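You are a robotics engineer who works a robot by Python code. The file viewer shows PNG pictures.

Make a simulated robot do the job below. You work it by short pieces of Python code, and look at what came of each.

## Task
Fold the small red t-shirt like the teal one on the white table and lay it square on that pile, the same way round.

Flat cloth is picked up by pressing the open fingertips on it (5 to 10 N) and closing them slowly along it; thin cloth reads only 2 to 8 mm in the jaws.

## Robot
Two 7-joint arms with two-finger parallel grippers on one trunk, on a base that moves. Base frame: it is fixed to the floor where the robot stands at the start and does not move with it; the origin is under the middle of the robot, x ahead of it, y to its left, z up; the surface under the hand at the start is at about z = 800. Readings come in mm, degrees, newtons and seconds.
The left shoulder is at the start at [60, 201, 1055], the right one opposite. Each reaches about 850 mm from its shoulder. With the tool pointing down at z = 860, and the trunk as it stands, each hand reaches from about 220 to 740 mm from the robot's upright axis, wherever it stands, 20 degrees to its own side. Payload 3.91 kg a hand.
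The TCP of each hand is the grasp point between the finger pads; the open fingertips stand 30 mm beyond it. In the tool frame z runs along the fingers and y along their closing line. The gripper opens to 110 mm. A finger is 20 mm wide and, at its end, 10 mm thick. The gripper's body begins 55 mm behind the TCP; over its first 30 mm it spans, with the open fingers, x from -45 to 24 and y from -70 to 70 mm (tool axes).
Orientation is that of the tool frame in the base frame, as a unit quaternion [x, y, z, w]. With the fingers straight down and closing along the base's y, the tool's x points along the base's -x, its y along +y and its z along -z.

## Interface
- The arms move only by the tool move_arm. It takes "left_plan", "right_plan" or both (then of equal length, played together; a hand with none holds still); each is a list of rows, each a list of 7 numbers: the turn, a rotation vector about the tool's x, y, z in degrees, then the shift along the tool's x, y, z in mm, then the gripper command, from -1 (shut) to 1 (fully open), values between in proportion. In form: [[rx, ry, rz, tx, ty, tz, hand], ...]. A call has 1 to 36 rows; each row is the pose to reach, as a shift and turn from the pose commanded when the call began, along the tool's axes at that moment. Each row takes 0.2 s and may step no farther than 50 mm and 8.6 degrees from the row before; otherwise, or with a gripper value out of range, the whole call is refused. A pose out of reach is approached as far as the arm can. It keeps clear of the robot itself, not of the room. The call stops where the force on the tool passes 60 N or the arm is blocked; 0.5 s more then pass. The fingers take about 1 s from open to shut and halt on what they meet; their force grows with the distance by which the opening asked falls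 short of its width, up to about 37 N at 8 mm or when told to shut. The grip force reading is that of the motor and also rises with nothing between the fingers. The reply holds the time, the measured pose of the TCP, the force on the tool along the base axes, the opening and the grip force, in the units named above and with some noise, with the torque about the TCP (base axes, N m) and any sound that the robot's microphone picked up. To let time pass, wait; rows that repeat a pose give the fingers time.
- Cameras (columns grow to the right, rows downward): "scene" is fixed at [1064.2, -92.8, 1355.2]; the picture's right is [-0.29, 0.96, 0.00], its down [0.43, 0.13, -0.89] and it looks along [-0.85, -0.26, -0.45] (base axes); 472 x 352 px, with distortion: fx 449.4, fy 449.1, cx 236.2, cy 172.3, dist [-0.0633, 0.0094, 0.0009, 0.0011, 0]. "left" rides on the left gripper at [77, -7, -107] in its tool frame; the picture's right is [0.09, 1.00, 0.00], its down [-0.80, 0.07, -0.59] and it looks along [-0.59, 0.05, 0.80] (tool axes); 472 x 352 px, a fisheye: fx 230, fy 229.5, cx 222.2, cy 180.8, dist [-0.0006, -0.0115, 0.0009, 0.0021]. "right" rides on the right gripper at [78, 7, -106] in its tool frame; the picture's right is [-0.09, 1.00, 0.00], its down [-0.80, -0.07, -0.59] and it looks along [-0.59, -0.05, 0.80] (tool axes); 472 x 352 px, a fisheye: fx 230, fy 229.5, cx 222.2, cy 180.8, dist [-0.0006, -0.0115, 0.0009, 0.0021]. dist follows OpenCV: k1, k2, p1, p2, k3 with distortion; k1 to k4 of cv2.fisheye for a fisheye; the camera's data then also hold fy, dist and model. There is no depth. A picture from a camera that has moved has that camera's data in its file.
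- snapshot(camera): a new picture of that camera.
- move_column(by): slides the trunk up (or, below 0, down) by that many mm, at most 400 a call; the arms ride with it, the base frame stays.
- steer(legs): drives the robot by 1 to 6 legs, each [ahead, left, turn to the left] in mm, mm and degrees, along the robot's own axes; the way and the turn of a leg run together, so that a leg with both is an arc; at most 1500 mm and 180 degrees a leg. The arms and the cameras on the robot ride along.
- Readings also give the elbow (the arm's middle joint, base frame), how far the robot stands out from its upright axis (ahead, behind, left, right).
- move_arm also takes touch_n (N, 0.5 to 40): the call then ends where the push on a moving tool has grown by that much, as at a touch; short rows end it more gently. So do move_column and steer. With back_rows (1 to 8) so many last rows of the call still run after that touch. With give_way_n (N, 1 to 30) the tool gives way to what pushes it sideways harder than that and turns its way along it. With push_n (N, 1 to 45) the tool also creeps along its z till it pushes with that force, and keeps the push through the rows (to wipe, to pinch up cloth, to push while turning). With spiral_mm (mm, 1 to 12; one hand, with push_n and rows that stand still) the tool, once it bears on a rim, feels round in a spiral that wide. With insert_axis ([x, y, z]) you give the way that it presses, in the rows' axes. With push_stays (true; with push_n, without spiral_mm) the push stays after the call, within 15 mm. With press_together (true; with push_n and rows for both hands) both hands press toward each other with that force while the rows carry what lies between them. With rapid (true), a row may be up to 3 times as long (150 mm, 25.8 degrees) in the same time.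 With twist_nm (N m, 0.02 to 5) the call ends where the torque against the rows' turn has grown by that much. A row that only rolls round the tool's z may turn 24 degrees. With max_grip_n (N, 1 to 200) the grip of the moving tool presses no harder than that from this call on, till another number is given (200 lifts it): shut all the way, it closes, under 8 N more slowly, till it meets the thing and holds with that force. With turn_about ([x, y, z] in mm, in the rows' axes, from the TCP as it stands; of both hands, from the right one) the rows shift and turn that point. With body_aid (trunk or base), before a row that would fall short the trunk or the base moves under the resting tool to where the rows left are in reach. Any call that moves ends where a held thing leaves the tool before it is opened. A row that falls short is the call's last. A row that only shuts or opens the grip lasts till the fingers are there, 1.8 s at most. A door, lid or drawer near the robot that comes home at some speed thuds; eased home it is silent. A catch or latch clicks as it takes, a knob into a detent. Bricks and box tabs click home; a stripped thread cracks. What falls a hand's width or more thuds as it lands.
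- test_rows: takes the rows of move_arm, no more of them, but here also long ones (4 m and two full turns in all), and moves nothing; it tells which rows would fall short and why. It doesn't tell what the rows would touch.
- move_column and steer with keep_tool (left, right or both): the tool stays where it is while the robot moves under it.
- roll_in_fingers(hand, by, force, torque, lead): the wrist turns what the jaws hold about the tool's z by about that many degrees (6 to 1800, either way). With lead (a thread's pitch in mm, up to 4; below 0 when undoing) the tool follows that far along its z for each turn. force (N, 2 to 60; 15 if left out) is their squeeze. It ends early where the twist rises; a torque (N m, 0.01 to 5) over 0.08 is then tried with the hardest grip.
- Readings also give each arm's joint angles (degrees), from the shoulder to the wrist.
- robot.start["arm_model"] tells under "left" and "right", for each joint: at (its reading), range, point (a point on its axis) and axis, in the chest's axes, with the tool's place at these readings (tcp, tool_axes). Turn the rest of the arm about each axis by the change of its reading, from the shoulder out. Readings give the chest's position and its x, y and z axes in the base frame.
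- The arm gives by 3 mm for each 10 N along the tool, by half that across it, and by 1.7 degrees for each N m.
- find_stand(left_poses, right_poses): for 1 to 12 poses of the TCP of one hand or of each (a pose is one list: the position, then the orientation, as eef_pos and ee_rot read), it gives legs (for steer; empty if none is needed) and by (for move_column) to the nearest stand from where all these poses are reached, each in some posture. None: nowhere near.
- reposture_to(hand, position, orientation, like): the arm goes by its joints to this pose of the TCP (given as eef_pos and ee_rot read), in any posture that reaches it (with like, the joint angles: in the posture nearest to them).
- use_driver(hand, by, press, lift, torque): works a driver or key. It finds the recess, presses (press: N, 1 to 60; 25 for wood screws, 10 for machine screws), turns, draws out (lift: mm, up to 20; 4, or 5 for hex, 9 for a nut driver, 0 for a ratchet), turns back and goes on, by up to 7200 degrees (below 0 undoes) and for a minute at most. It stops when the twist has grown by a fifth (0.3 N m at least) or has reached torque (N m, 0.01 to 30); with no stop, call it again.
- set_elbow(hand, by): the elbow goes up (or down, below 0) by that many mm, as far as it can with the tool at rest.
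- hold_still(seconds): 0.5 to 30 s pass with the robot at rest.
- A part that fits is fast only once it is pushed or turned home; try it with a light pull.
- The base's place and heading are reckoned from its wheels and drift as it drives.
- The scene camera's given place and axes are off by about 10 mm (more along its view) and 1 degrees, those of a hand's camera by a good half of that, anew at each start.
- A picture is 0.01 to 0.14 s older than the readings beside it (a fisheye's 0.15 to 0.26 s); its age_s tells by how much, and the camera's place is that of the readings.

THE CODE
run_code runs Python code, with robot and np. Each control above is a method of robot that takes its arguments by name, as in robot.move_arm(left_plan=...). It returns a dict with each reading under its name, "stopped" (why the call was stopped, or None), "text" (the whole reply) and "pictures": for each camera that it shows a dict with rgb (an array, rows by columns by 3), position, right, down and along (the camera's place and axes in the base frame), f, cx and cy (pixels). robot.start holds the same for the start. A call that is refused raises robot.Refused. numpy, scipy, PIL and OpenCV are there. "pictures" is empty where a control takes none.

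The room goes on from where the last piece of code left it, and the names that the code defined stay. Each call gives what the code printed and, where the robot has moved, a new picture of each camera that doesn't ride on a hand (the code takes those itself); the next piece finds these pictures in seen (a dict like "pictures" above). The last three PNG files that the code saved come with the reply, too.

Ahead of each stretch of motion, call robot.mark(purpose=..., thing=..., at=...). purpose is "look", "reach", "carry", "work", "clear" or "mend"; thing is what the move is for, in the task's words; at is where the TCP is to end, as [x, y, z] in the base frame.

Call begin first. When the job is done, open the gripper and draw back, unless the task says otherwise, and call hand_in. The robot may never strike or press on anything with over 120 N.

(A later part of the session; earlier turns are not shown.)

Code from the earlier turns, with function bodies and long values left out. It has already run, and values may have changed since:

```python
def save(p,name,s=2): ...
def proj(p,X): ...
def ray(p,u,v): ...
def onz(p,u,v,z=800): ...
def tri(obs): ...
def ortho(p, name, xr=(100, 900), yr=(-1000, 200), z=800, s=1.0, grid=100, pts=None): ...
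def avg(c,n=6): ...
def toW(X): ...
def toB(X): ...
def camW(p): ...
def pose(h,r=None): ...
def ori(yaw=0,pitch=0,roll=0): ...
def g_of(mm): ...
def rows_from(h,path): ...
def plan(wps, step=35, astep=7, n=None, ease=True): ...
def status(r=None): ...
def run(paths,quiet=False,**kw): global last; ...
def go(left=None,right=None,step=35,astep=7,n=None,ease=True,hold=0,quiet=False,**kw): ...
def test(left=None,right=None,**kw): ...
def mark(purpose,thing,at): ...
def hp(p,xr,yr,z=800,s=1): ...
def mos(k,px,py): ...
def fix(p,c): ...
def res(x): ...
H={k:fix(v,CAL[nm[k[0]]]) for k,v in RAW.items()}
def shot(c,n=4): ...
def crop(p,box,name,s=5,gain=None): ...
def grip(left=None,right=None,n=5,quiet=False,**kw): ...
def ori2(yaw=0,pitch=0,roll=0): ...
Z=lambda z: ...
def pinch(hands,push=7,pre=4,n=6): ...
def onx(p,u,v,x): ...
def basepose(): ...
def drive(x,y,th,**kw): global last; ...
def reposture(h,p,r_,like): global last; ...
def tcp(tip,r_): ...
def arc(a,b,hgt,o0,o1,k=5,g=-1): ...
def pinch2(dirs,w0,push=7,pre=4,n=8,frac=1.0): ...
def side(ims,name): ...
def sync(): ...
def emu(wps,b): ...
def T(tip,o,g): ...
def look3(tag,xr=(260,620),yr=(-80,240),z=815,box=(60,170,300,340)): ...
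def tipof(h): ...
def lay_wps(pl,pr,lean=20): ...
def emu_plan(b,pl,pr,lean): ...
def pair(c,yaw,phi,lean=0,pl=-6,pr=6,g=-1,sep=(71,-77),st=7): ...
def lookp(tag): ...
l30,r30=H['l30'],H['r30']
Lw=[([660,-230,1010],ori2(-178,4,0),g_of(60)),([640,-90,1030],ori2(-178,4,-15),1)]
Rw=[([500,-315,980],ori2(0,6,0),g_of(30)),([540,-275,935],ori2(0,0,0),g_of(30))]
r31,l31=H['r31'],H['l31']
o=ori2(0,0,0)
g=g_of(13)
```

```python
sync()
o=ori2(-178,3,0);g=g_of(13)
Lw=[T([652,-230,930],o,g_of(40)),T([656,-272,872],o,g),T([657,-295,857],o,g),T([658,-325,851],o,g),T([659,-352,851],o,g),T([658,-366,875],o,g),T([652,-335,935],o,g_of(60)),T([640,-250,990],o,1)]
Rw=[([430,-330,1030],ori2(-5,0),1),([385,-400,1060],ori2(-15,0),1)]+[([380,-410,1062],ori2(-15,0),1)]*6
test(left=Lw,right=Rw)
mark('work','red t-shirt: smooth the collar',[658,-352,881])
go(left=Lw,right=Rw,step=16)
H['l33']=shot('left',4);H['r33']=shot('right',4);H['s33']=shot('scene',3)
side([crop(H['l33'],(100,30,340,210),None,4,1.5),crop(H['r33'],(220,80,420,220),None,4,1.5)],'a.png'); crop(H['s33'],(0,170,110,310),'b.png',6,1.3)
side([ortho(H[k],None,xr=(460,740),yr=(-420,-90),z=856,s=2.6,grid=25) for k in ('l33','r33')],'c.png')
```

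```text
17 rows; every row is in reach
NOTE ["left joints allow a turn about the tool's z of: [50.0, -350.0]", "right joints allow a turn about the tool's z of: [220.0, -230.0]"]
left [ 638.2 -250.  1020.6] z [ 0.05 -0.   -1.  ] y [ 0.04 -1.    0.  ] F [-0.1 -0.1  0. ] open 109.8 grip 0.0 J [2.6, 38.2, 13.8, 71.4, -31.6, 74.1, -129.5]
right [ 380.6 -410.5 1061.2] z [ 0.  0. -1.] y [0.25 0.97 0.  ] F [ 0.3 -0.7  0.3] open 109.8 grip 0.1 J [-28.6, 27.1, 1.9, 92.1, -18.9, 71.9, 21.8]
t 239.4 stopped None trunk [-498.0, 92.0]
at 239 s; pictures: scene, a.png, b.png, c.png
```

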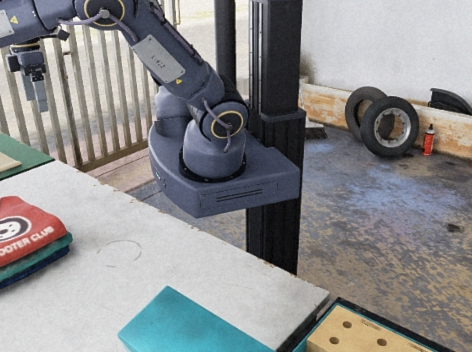

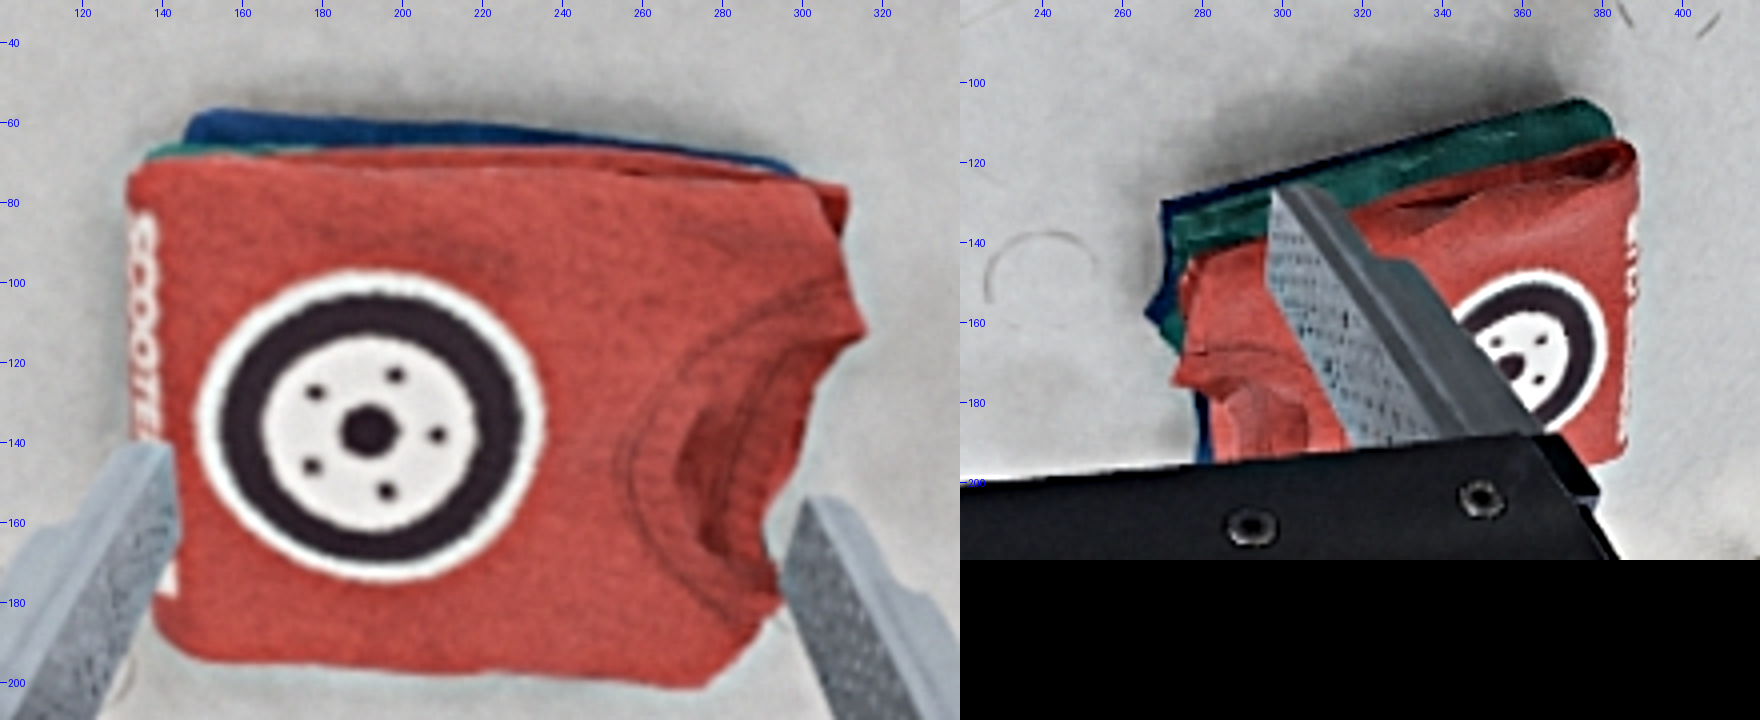

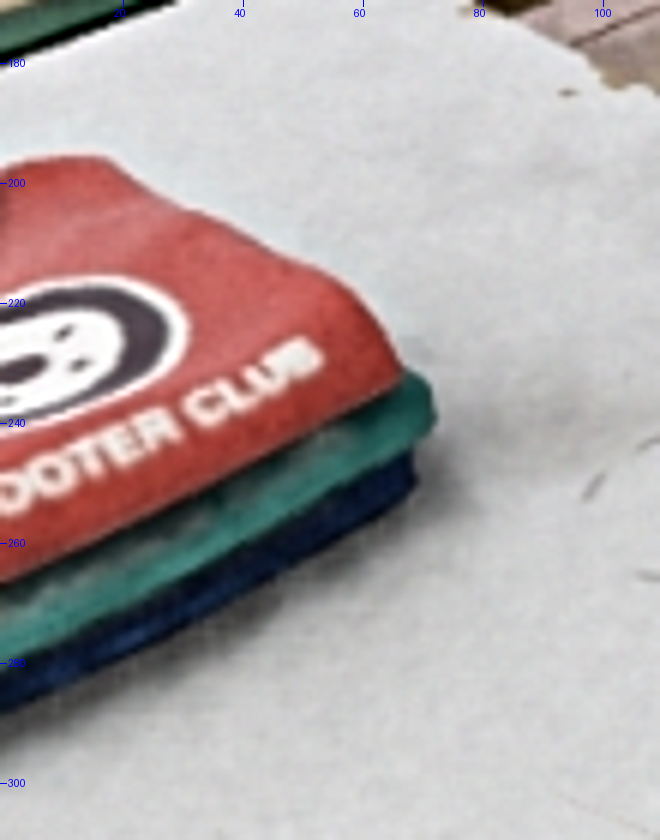

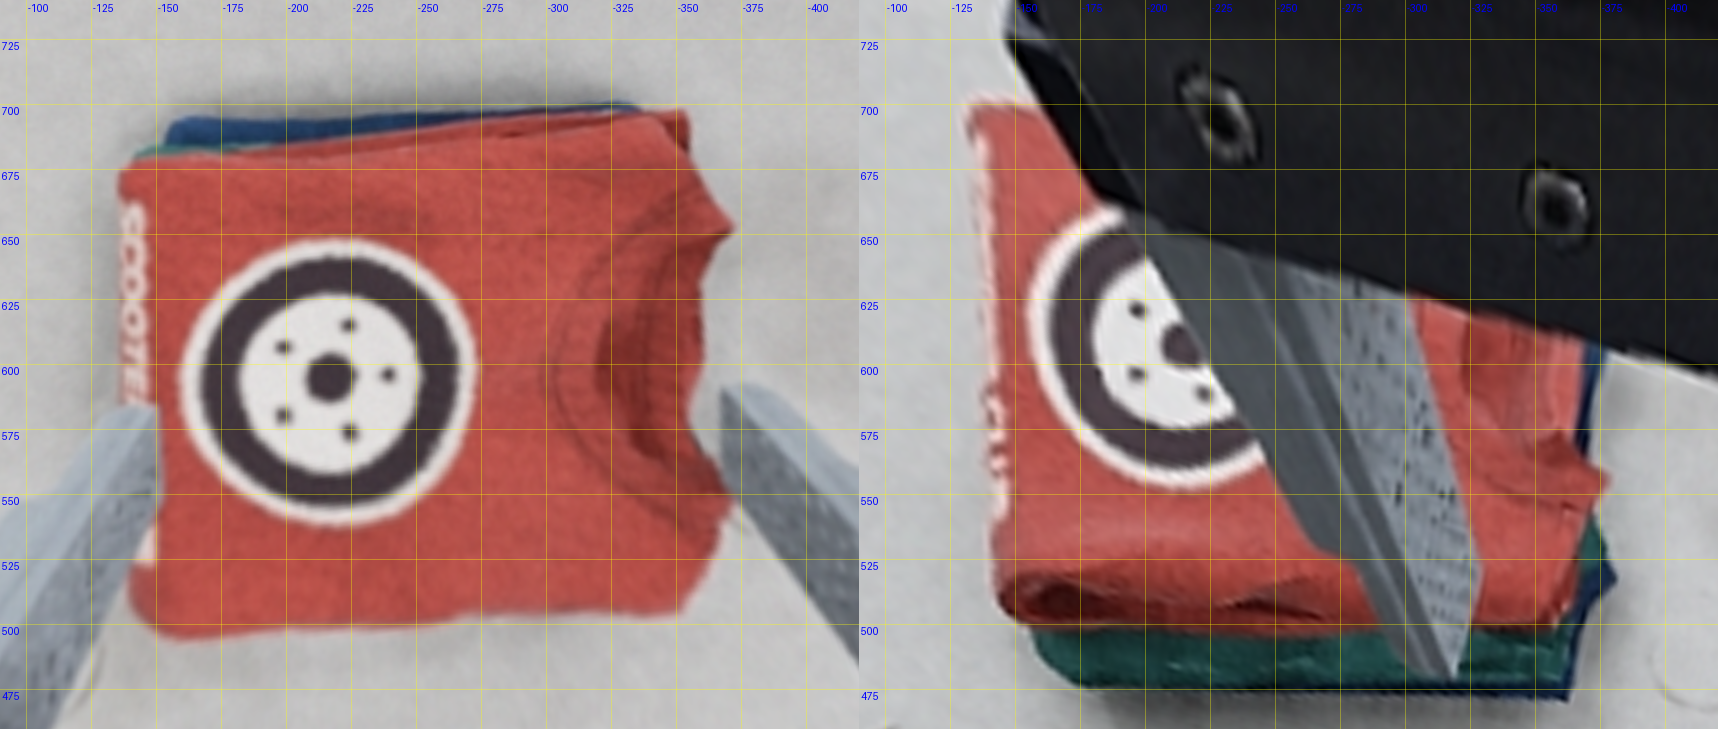

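```python
sync()
o=ori2(-88,0,0)
mark('work','red t-shirt: pat the fold flat',[593,-158,878])
Lw=[T([610,-195,950],ori2(-125,1,0),1),T([593,-158,895],o,1),T([593,-158,860],o,1)]
test(left=Lw)
go(left=Lw,astep=8,quiet=True)
go(left=[T([593,-158,838],o,1)],n=5,ease=False,touch_n=7)
a=crop(shot('scene',2),(0,150,130,310),None,5,1.3)
mark('clear','red t-shirt',[520,-40,1060])
go(left=[T([593,-158,905],o,1),T([570,-110,990],ori2(-70,0,0),1),([520,-40,1070],ori2(-45,0,0),1)],astep=7)
H['l34']=shot('left',4);H['r34']=shot('right',4);H['s34']=shot('scene',3)
side([a,crop(H['s34'],(0,150,130,310),None,5,1.3),crop(H['s33'],(0,150,130,310),None,5,1.3)],'a.png')
side([crop(H['l34'],(40,30,300,230),None,3,1.3),crop(H['r34'],(220,80,420,220),None,4,1.5)],'b.png')
side([ortho(H[k],None,xr=(460,740),yr=(-420,-90),z=856,s=2.6,grid=25) for k in ('l34','r34')],'c.png')
```

```text
15 rows; every row is in reach
NOTE ["left joints allow a turn about the tool's z of: [140.0, -280.0]"]
NOTE ["left joints allow a turn about the tool's z of: [140.0, -280.0]", "stopped in row 5 (left hand): the force on the tool changed by as much as was asked; the commanded pose now lies on the row's line, as far along as the tool got"]
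left [ 593.3 -159.   882.2] z [-0.  0. -1.] y [ 1.    0.03 -0.  ] F [-0.2  0.2  3.7] open 109.8 grip 0.1 J [2.7, 36.8, -6.7, 96.9, -22.5, 45.9, -49.4]
right [ 380.5 -410.4 1061.2] z [ 0.  0. -1.] y [0.25 0.97 0.  ] F [ 0.  -0.6  0.2] open 109.8 grip 0.0 J [-28.5, 27.2, 1.9, 92.0, -18.9, 72.0, 21.8]
t 245.0 stopped stopped in row 5 (left hand): the force on the tool changed by as much as was asked; the commanded pose now lies on the row's line, as far along as the tool got trunk [-498.0, 92.0]
NOTE ["left joints allow a turn about the tool's z of: [150.0, -190.0]"]
left [ 518.8  -39.3 1068.3] z [-0. -0. -1.] y [ 0.7   0.71 -0.  ] F [-0.4  0.1 -0.1] open 109.8 grip 0.1 J [-2.1, 0.4, -12.4, 105.2, -20.4, 71.6, -18.1]
right [ 380.8 -410.3 1061.2] z [ 0.  0. -1.] y [0.25 0.97 0.  ] F [ 0.3 -1.1  0.2] open 109.8 grip 0.1 J [-28.5, 27.2, 1.9, 91.9, -18.9, 72.0, 21.7]
t 247.2 stopped None trunk [-498.0, 92.0]
at 247 s; pictures: scene, a.png, b.png, c.png
```

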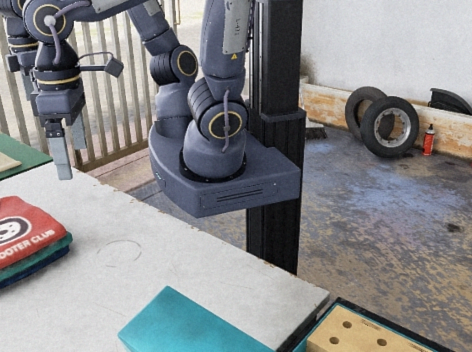

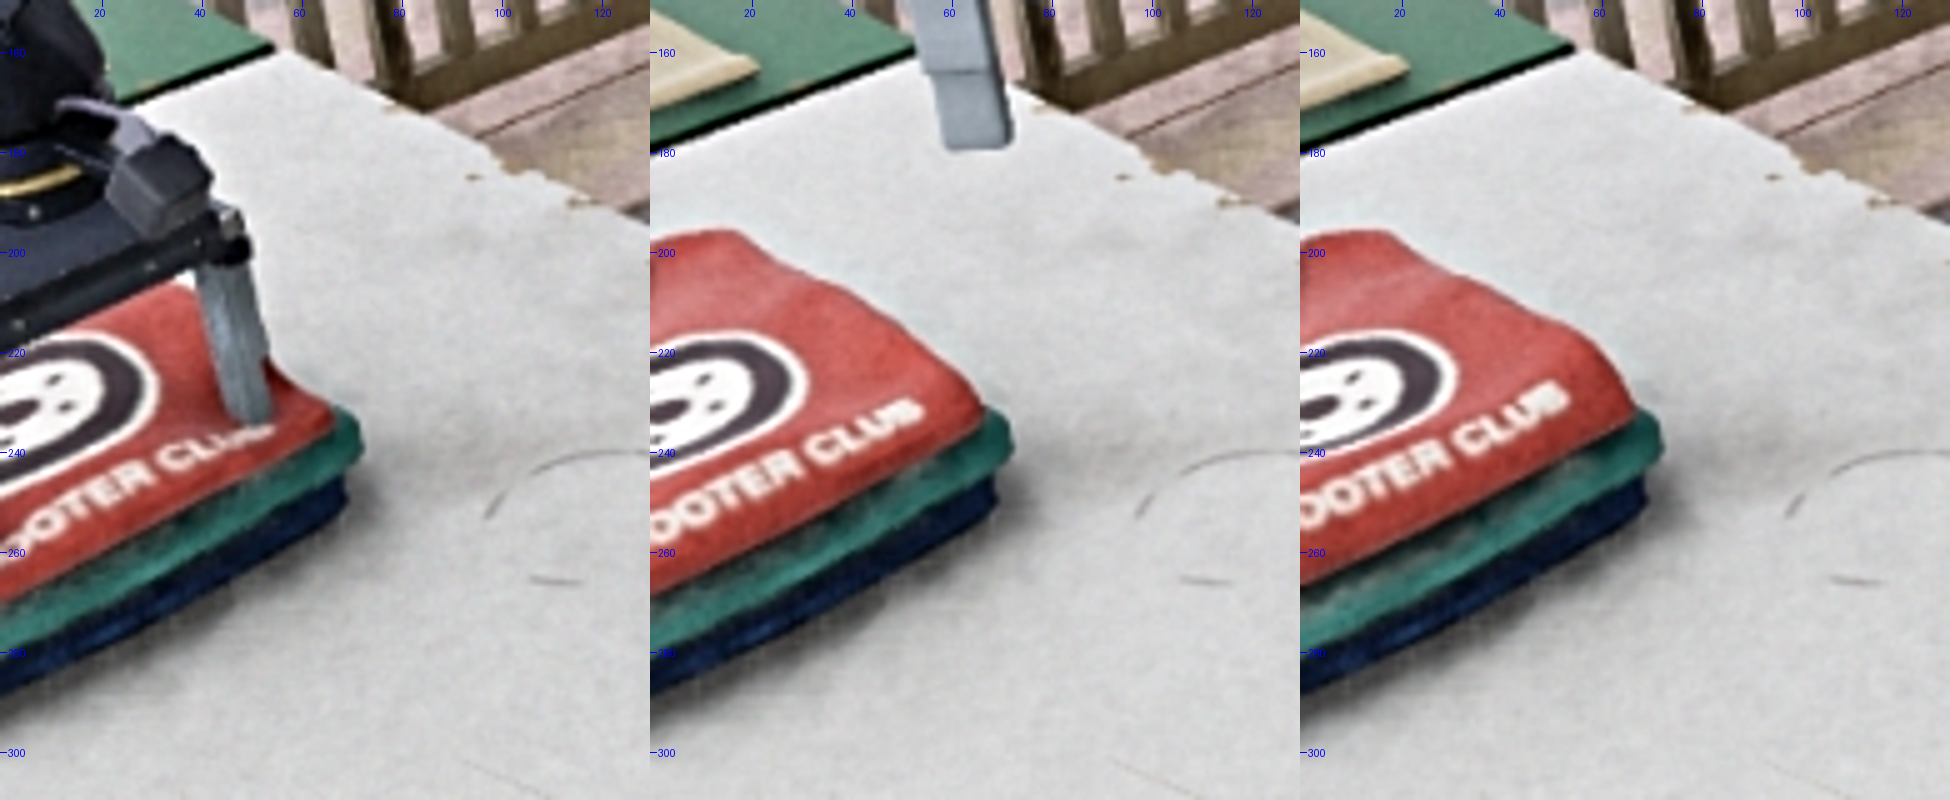

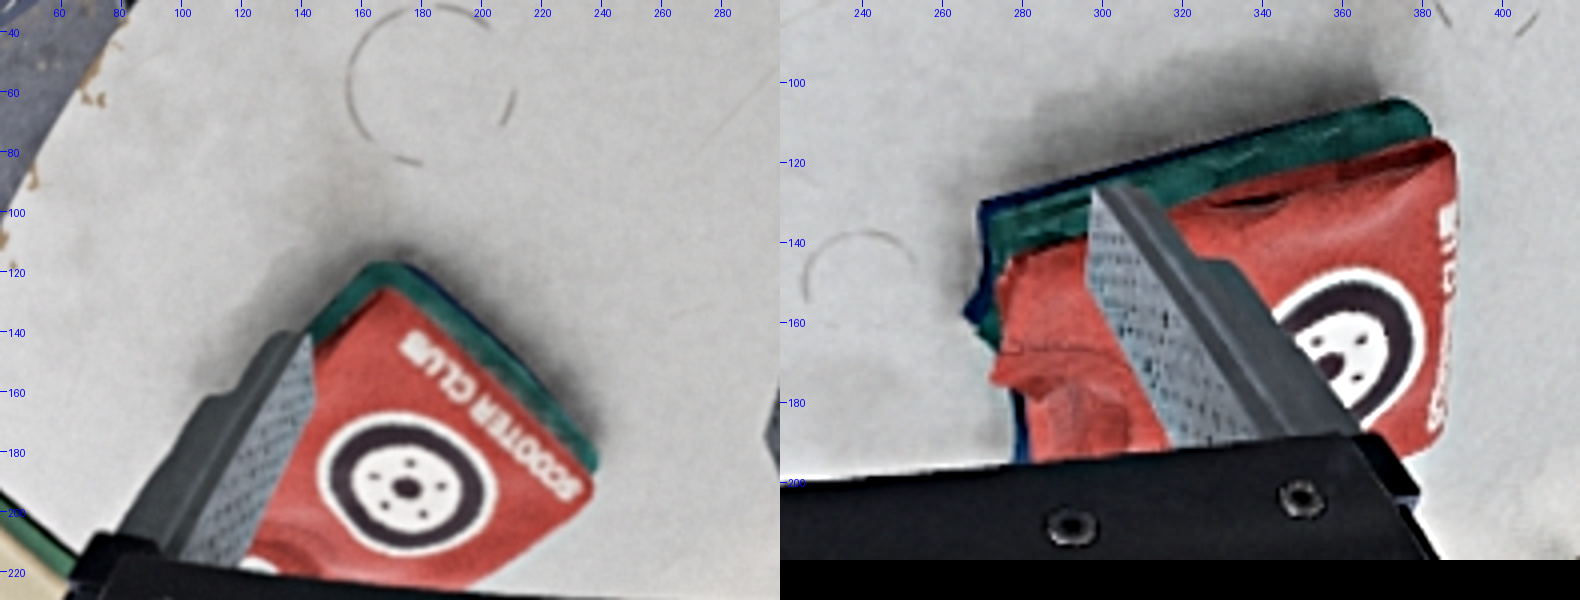

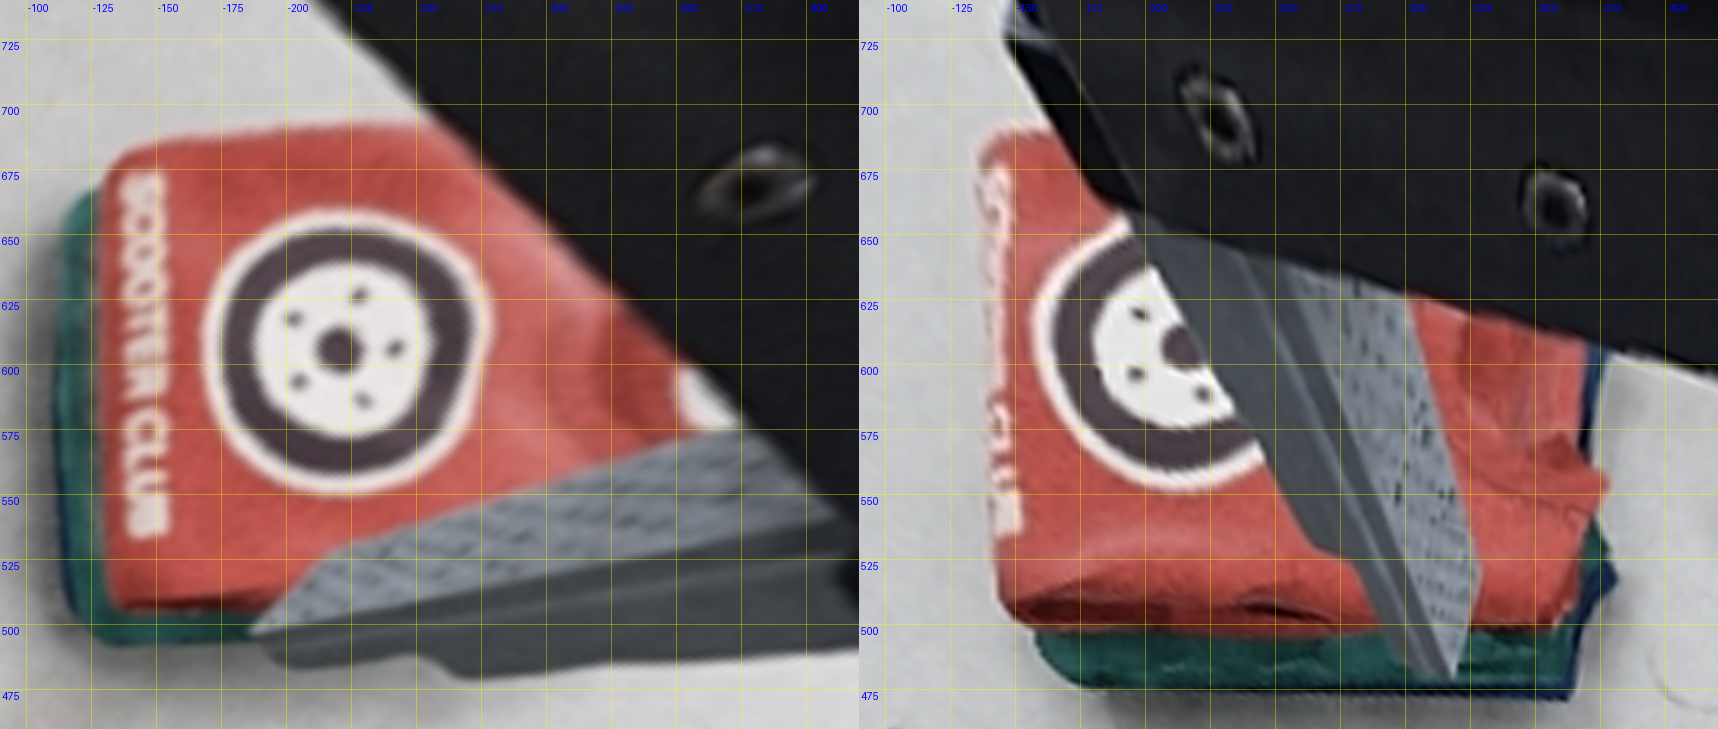

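```python
last=robot.hold_still(seconds=2)
s=shot('scene',4)
side([crop(H['scene1'],(0,130,472,352),None,2),crop(s,(0,130,472,352),None,2)],'a.png')
status()
```

```text
left [ 519.   -39.7 1068.4] z [ 0. -0. -1.] y [ 0.71  0.71 -0.  ] F [-0.1 -0.   0.1] open 109.8 grip 0.2 J [-2.1, 0.5, -12.3, 105.2, -20.4, 71.6, -18.1]
right [ 380.6 -410.2 1061.2] z [ 0.  0. -1.] y [0.25 0.97 0.  ] F [ 0.2 -0.9  0.1] open 109.8 grip 0.1 J [-28.5, 27.2, 1.9, 91.9, -18.9, 72.0, 21.8]
t 249.2 stopped None trunk [-498.0, 92.0]
at 249 s; pictures: scene, a.png
```

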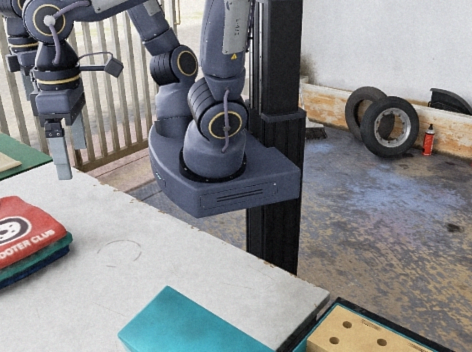

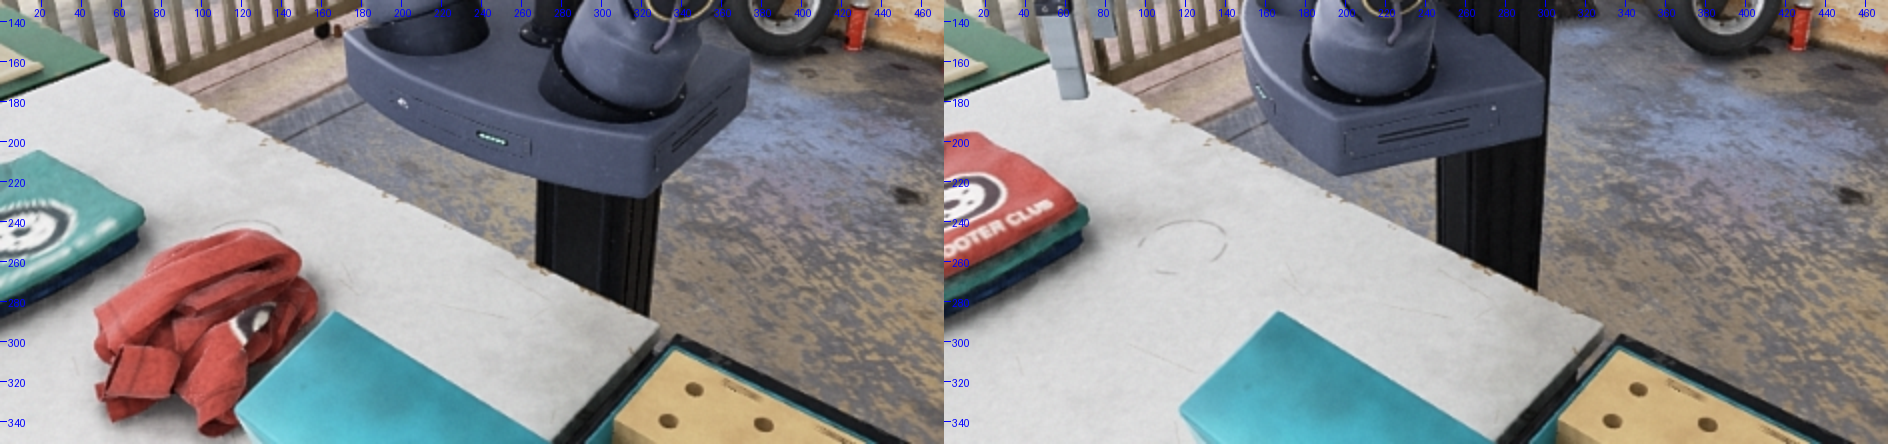

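Request:
hand_in()

```text
Handed in.
```

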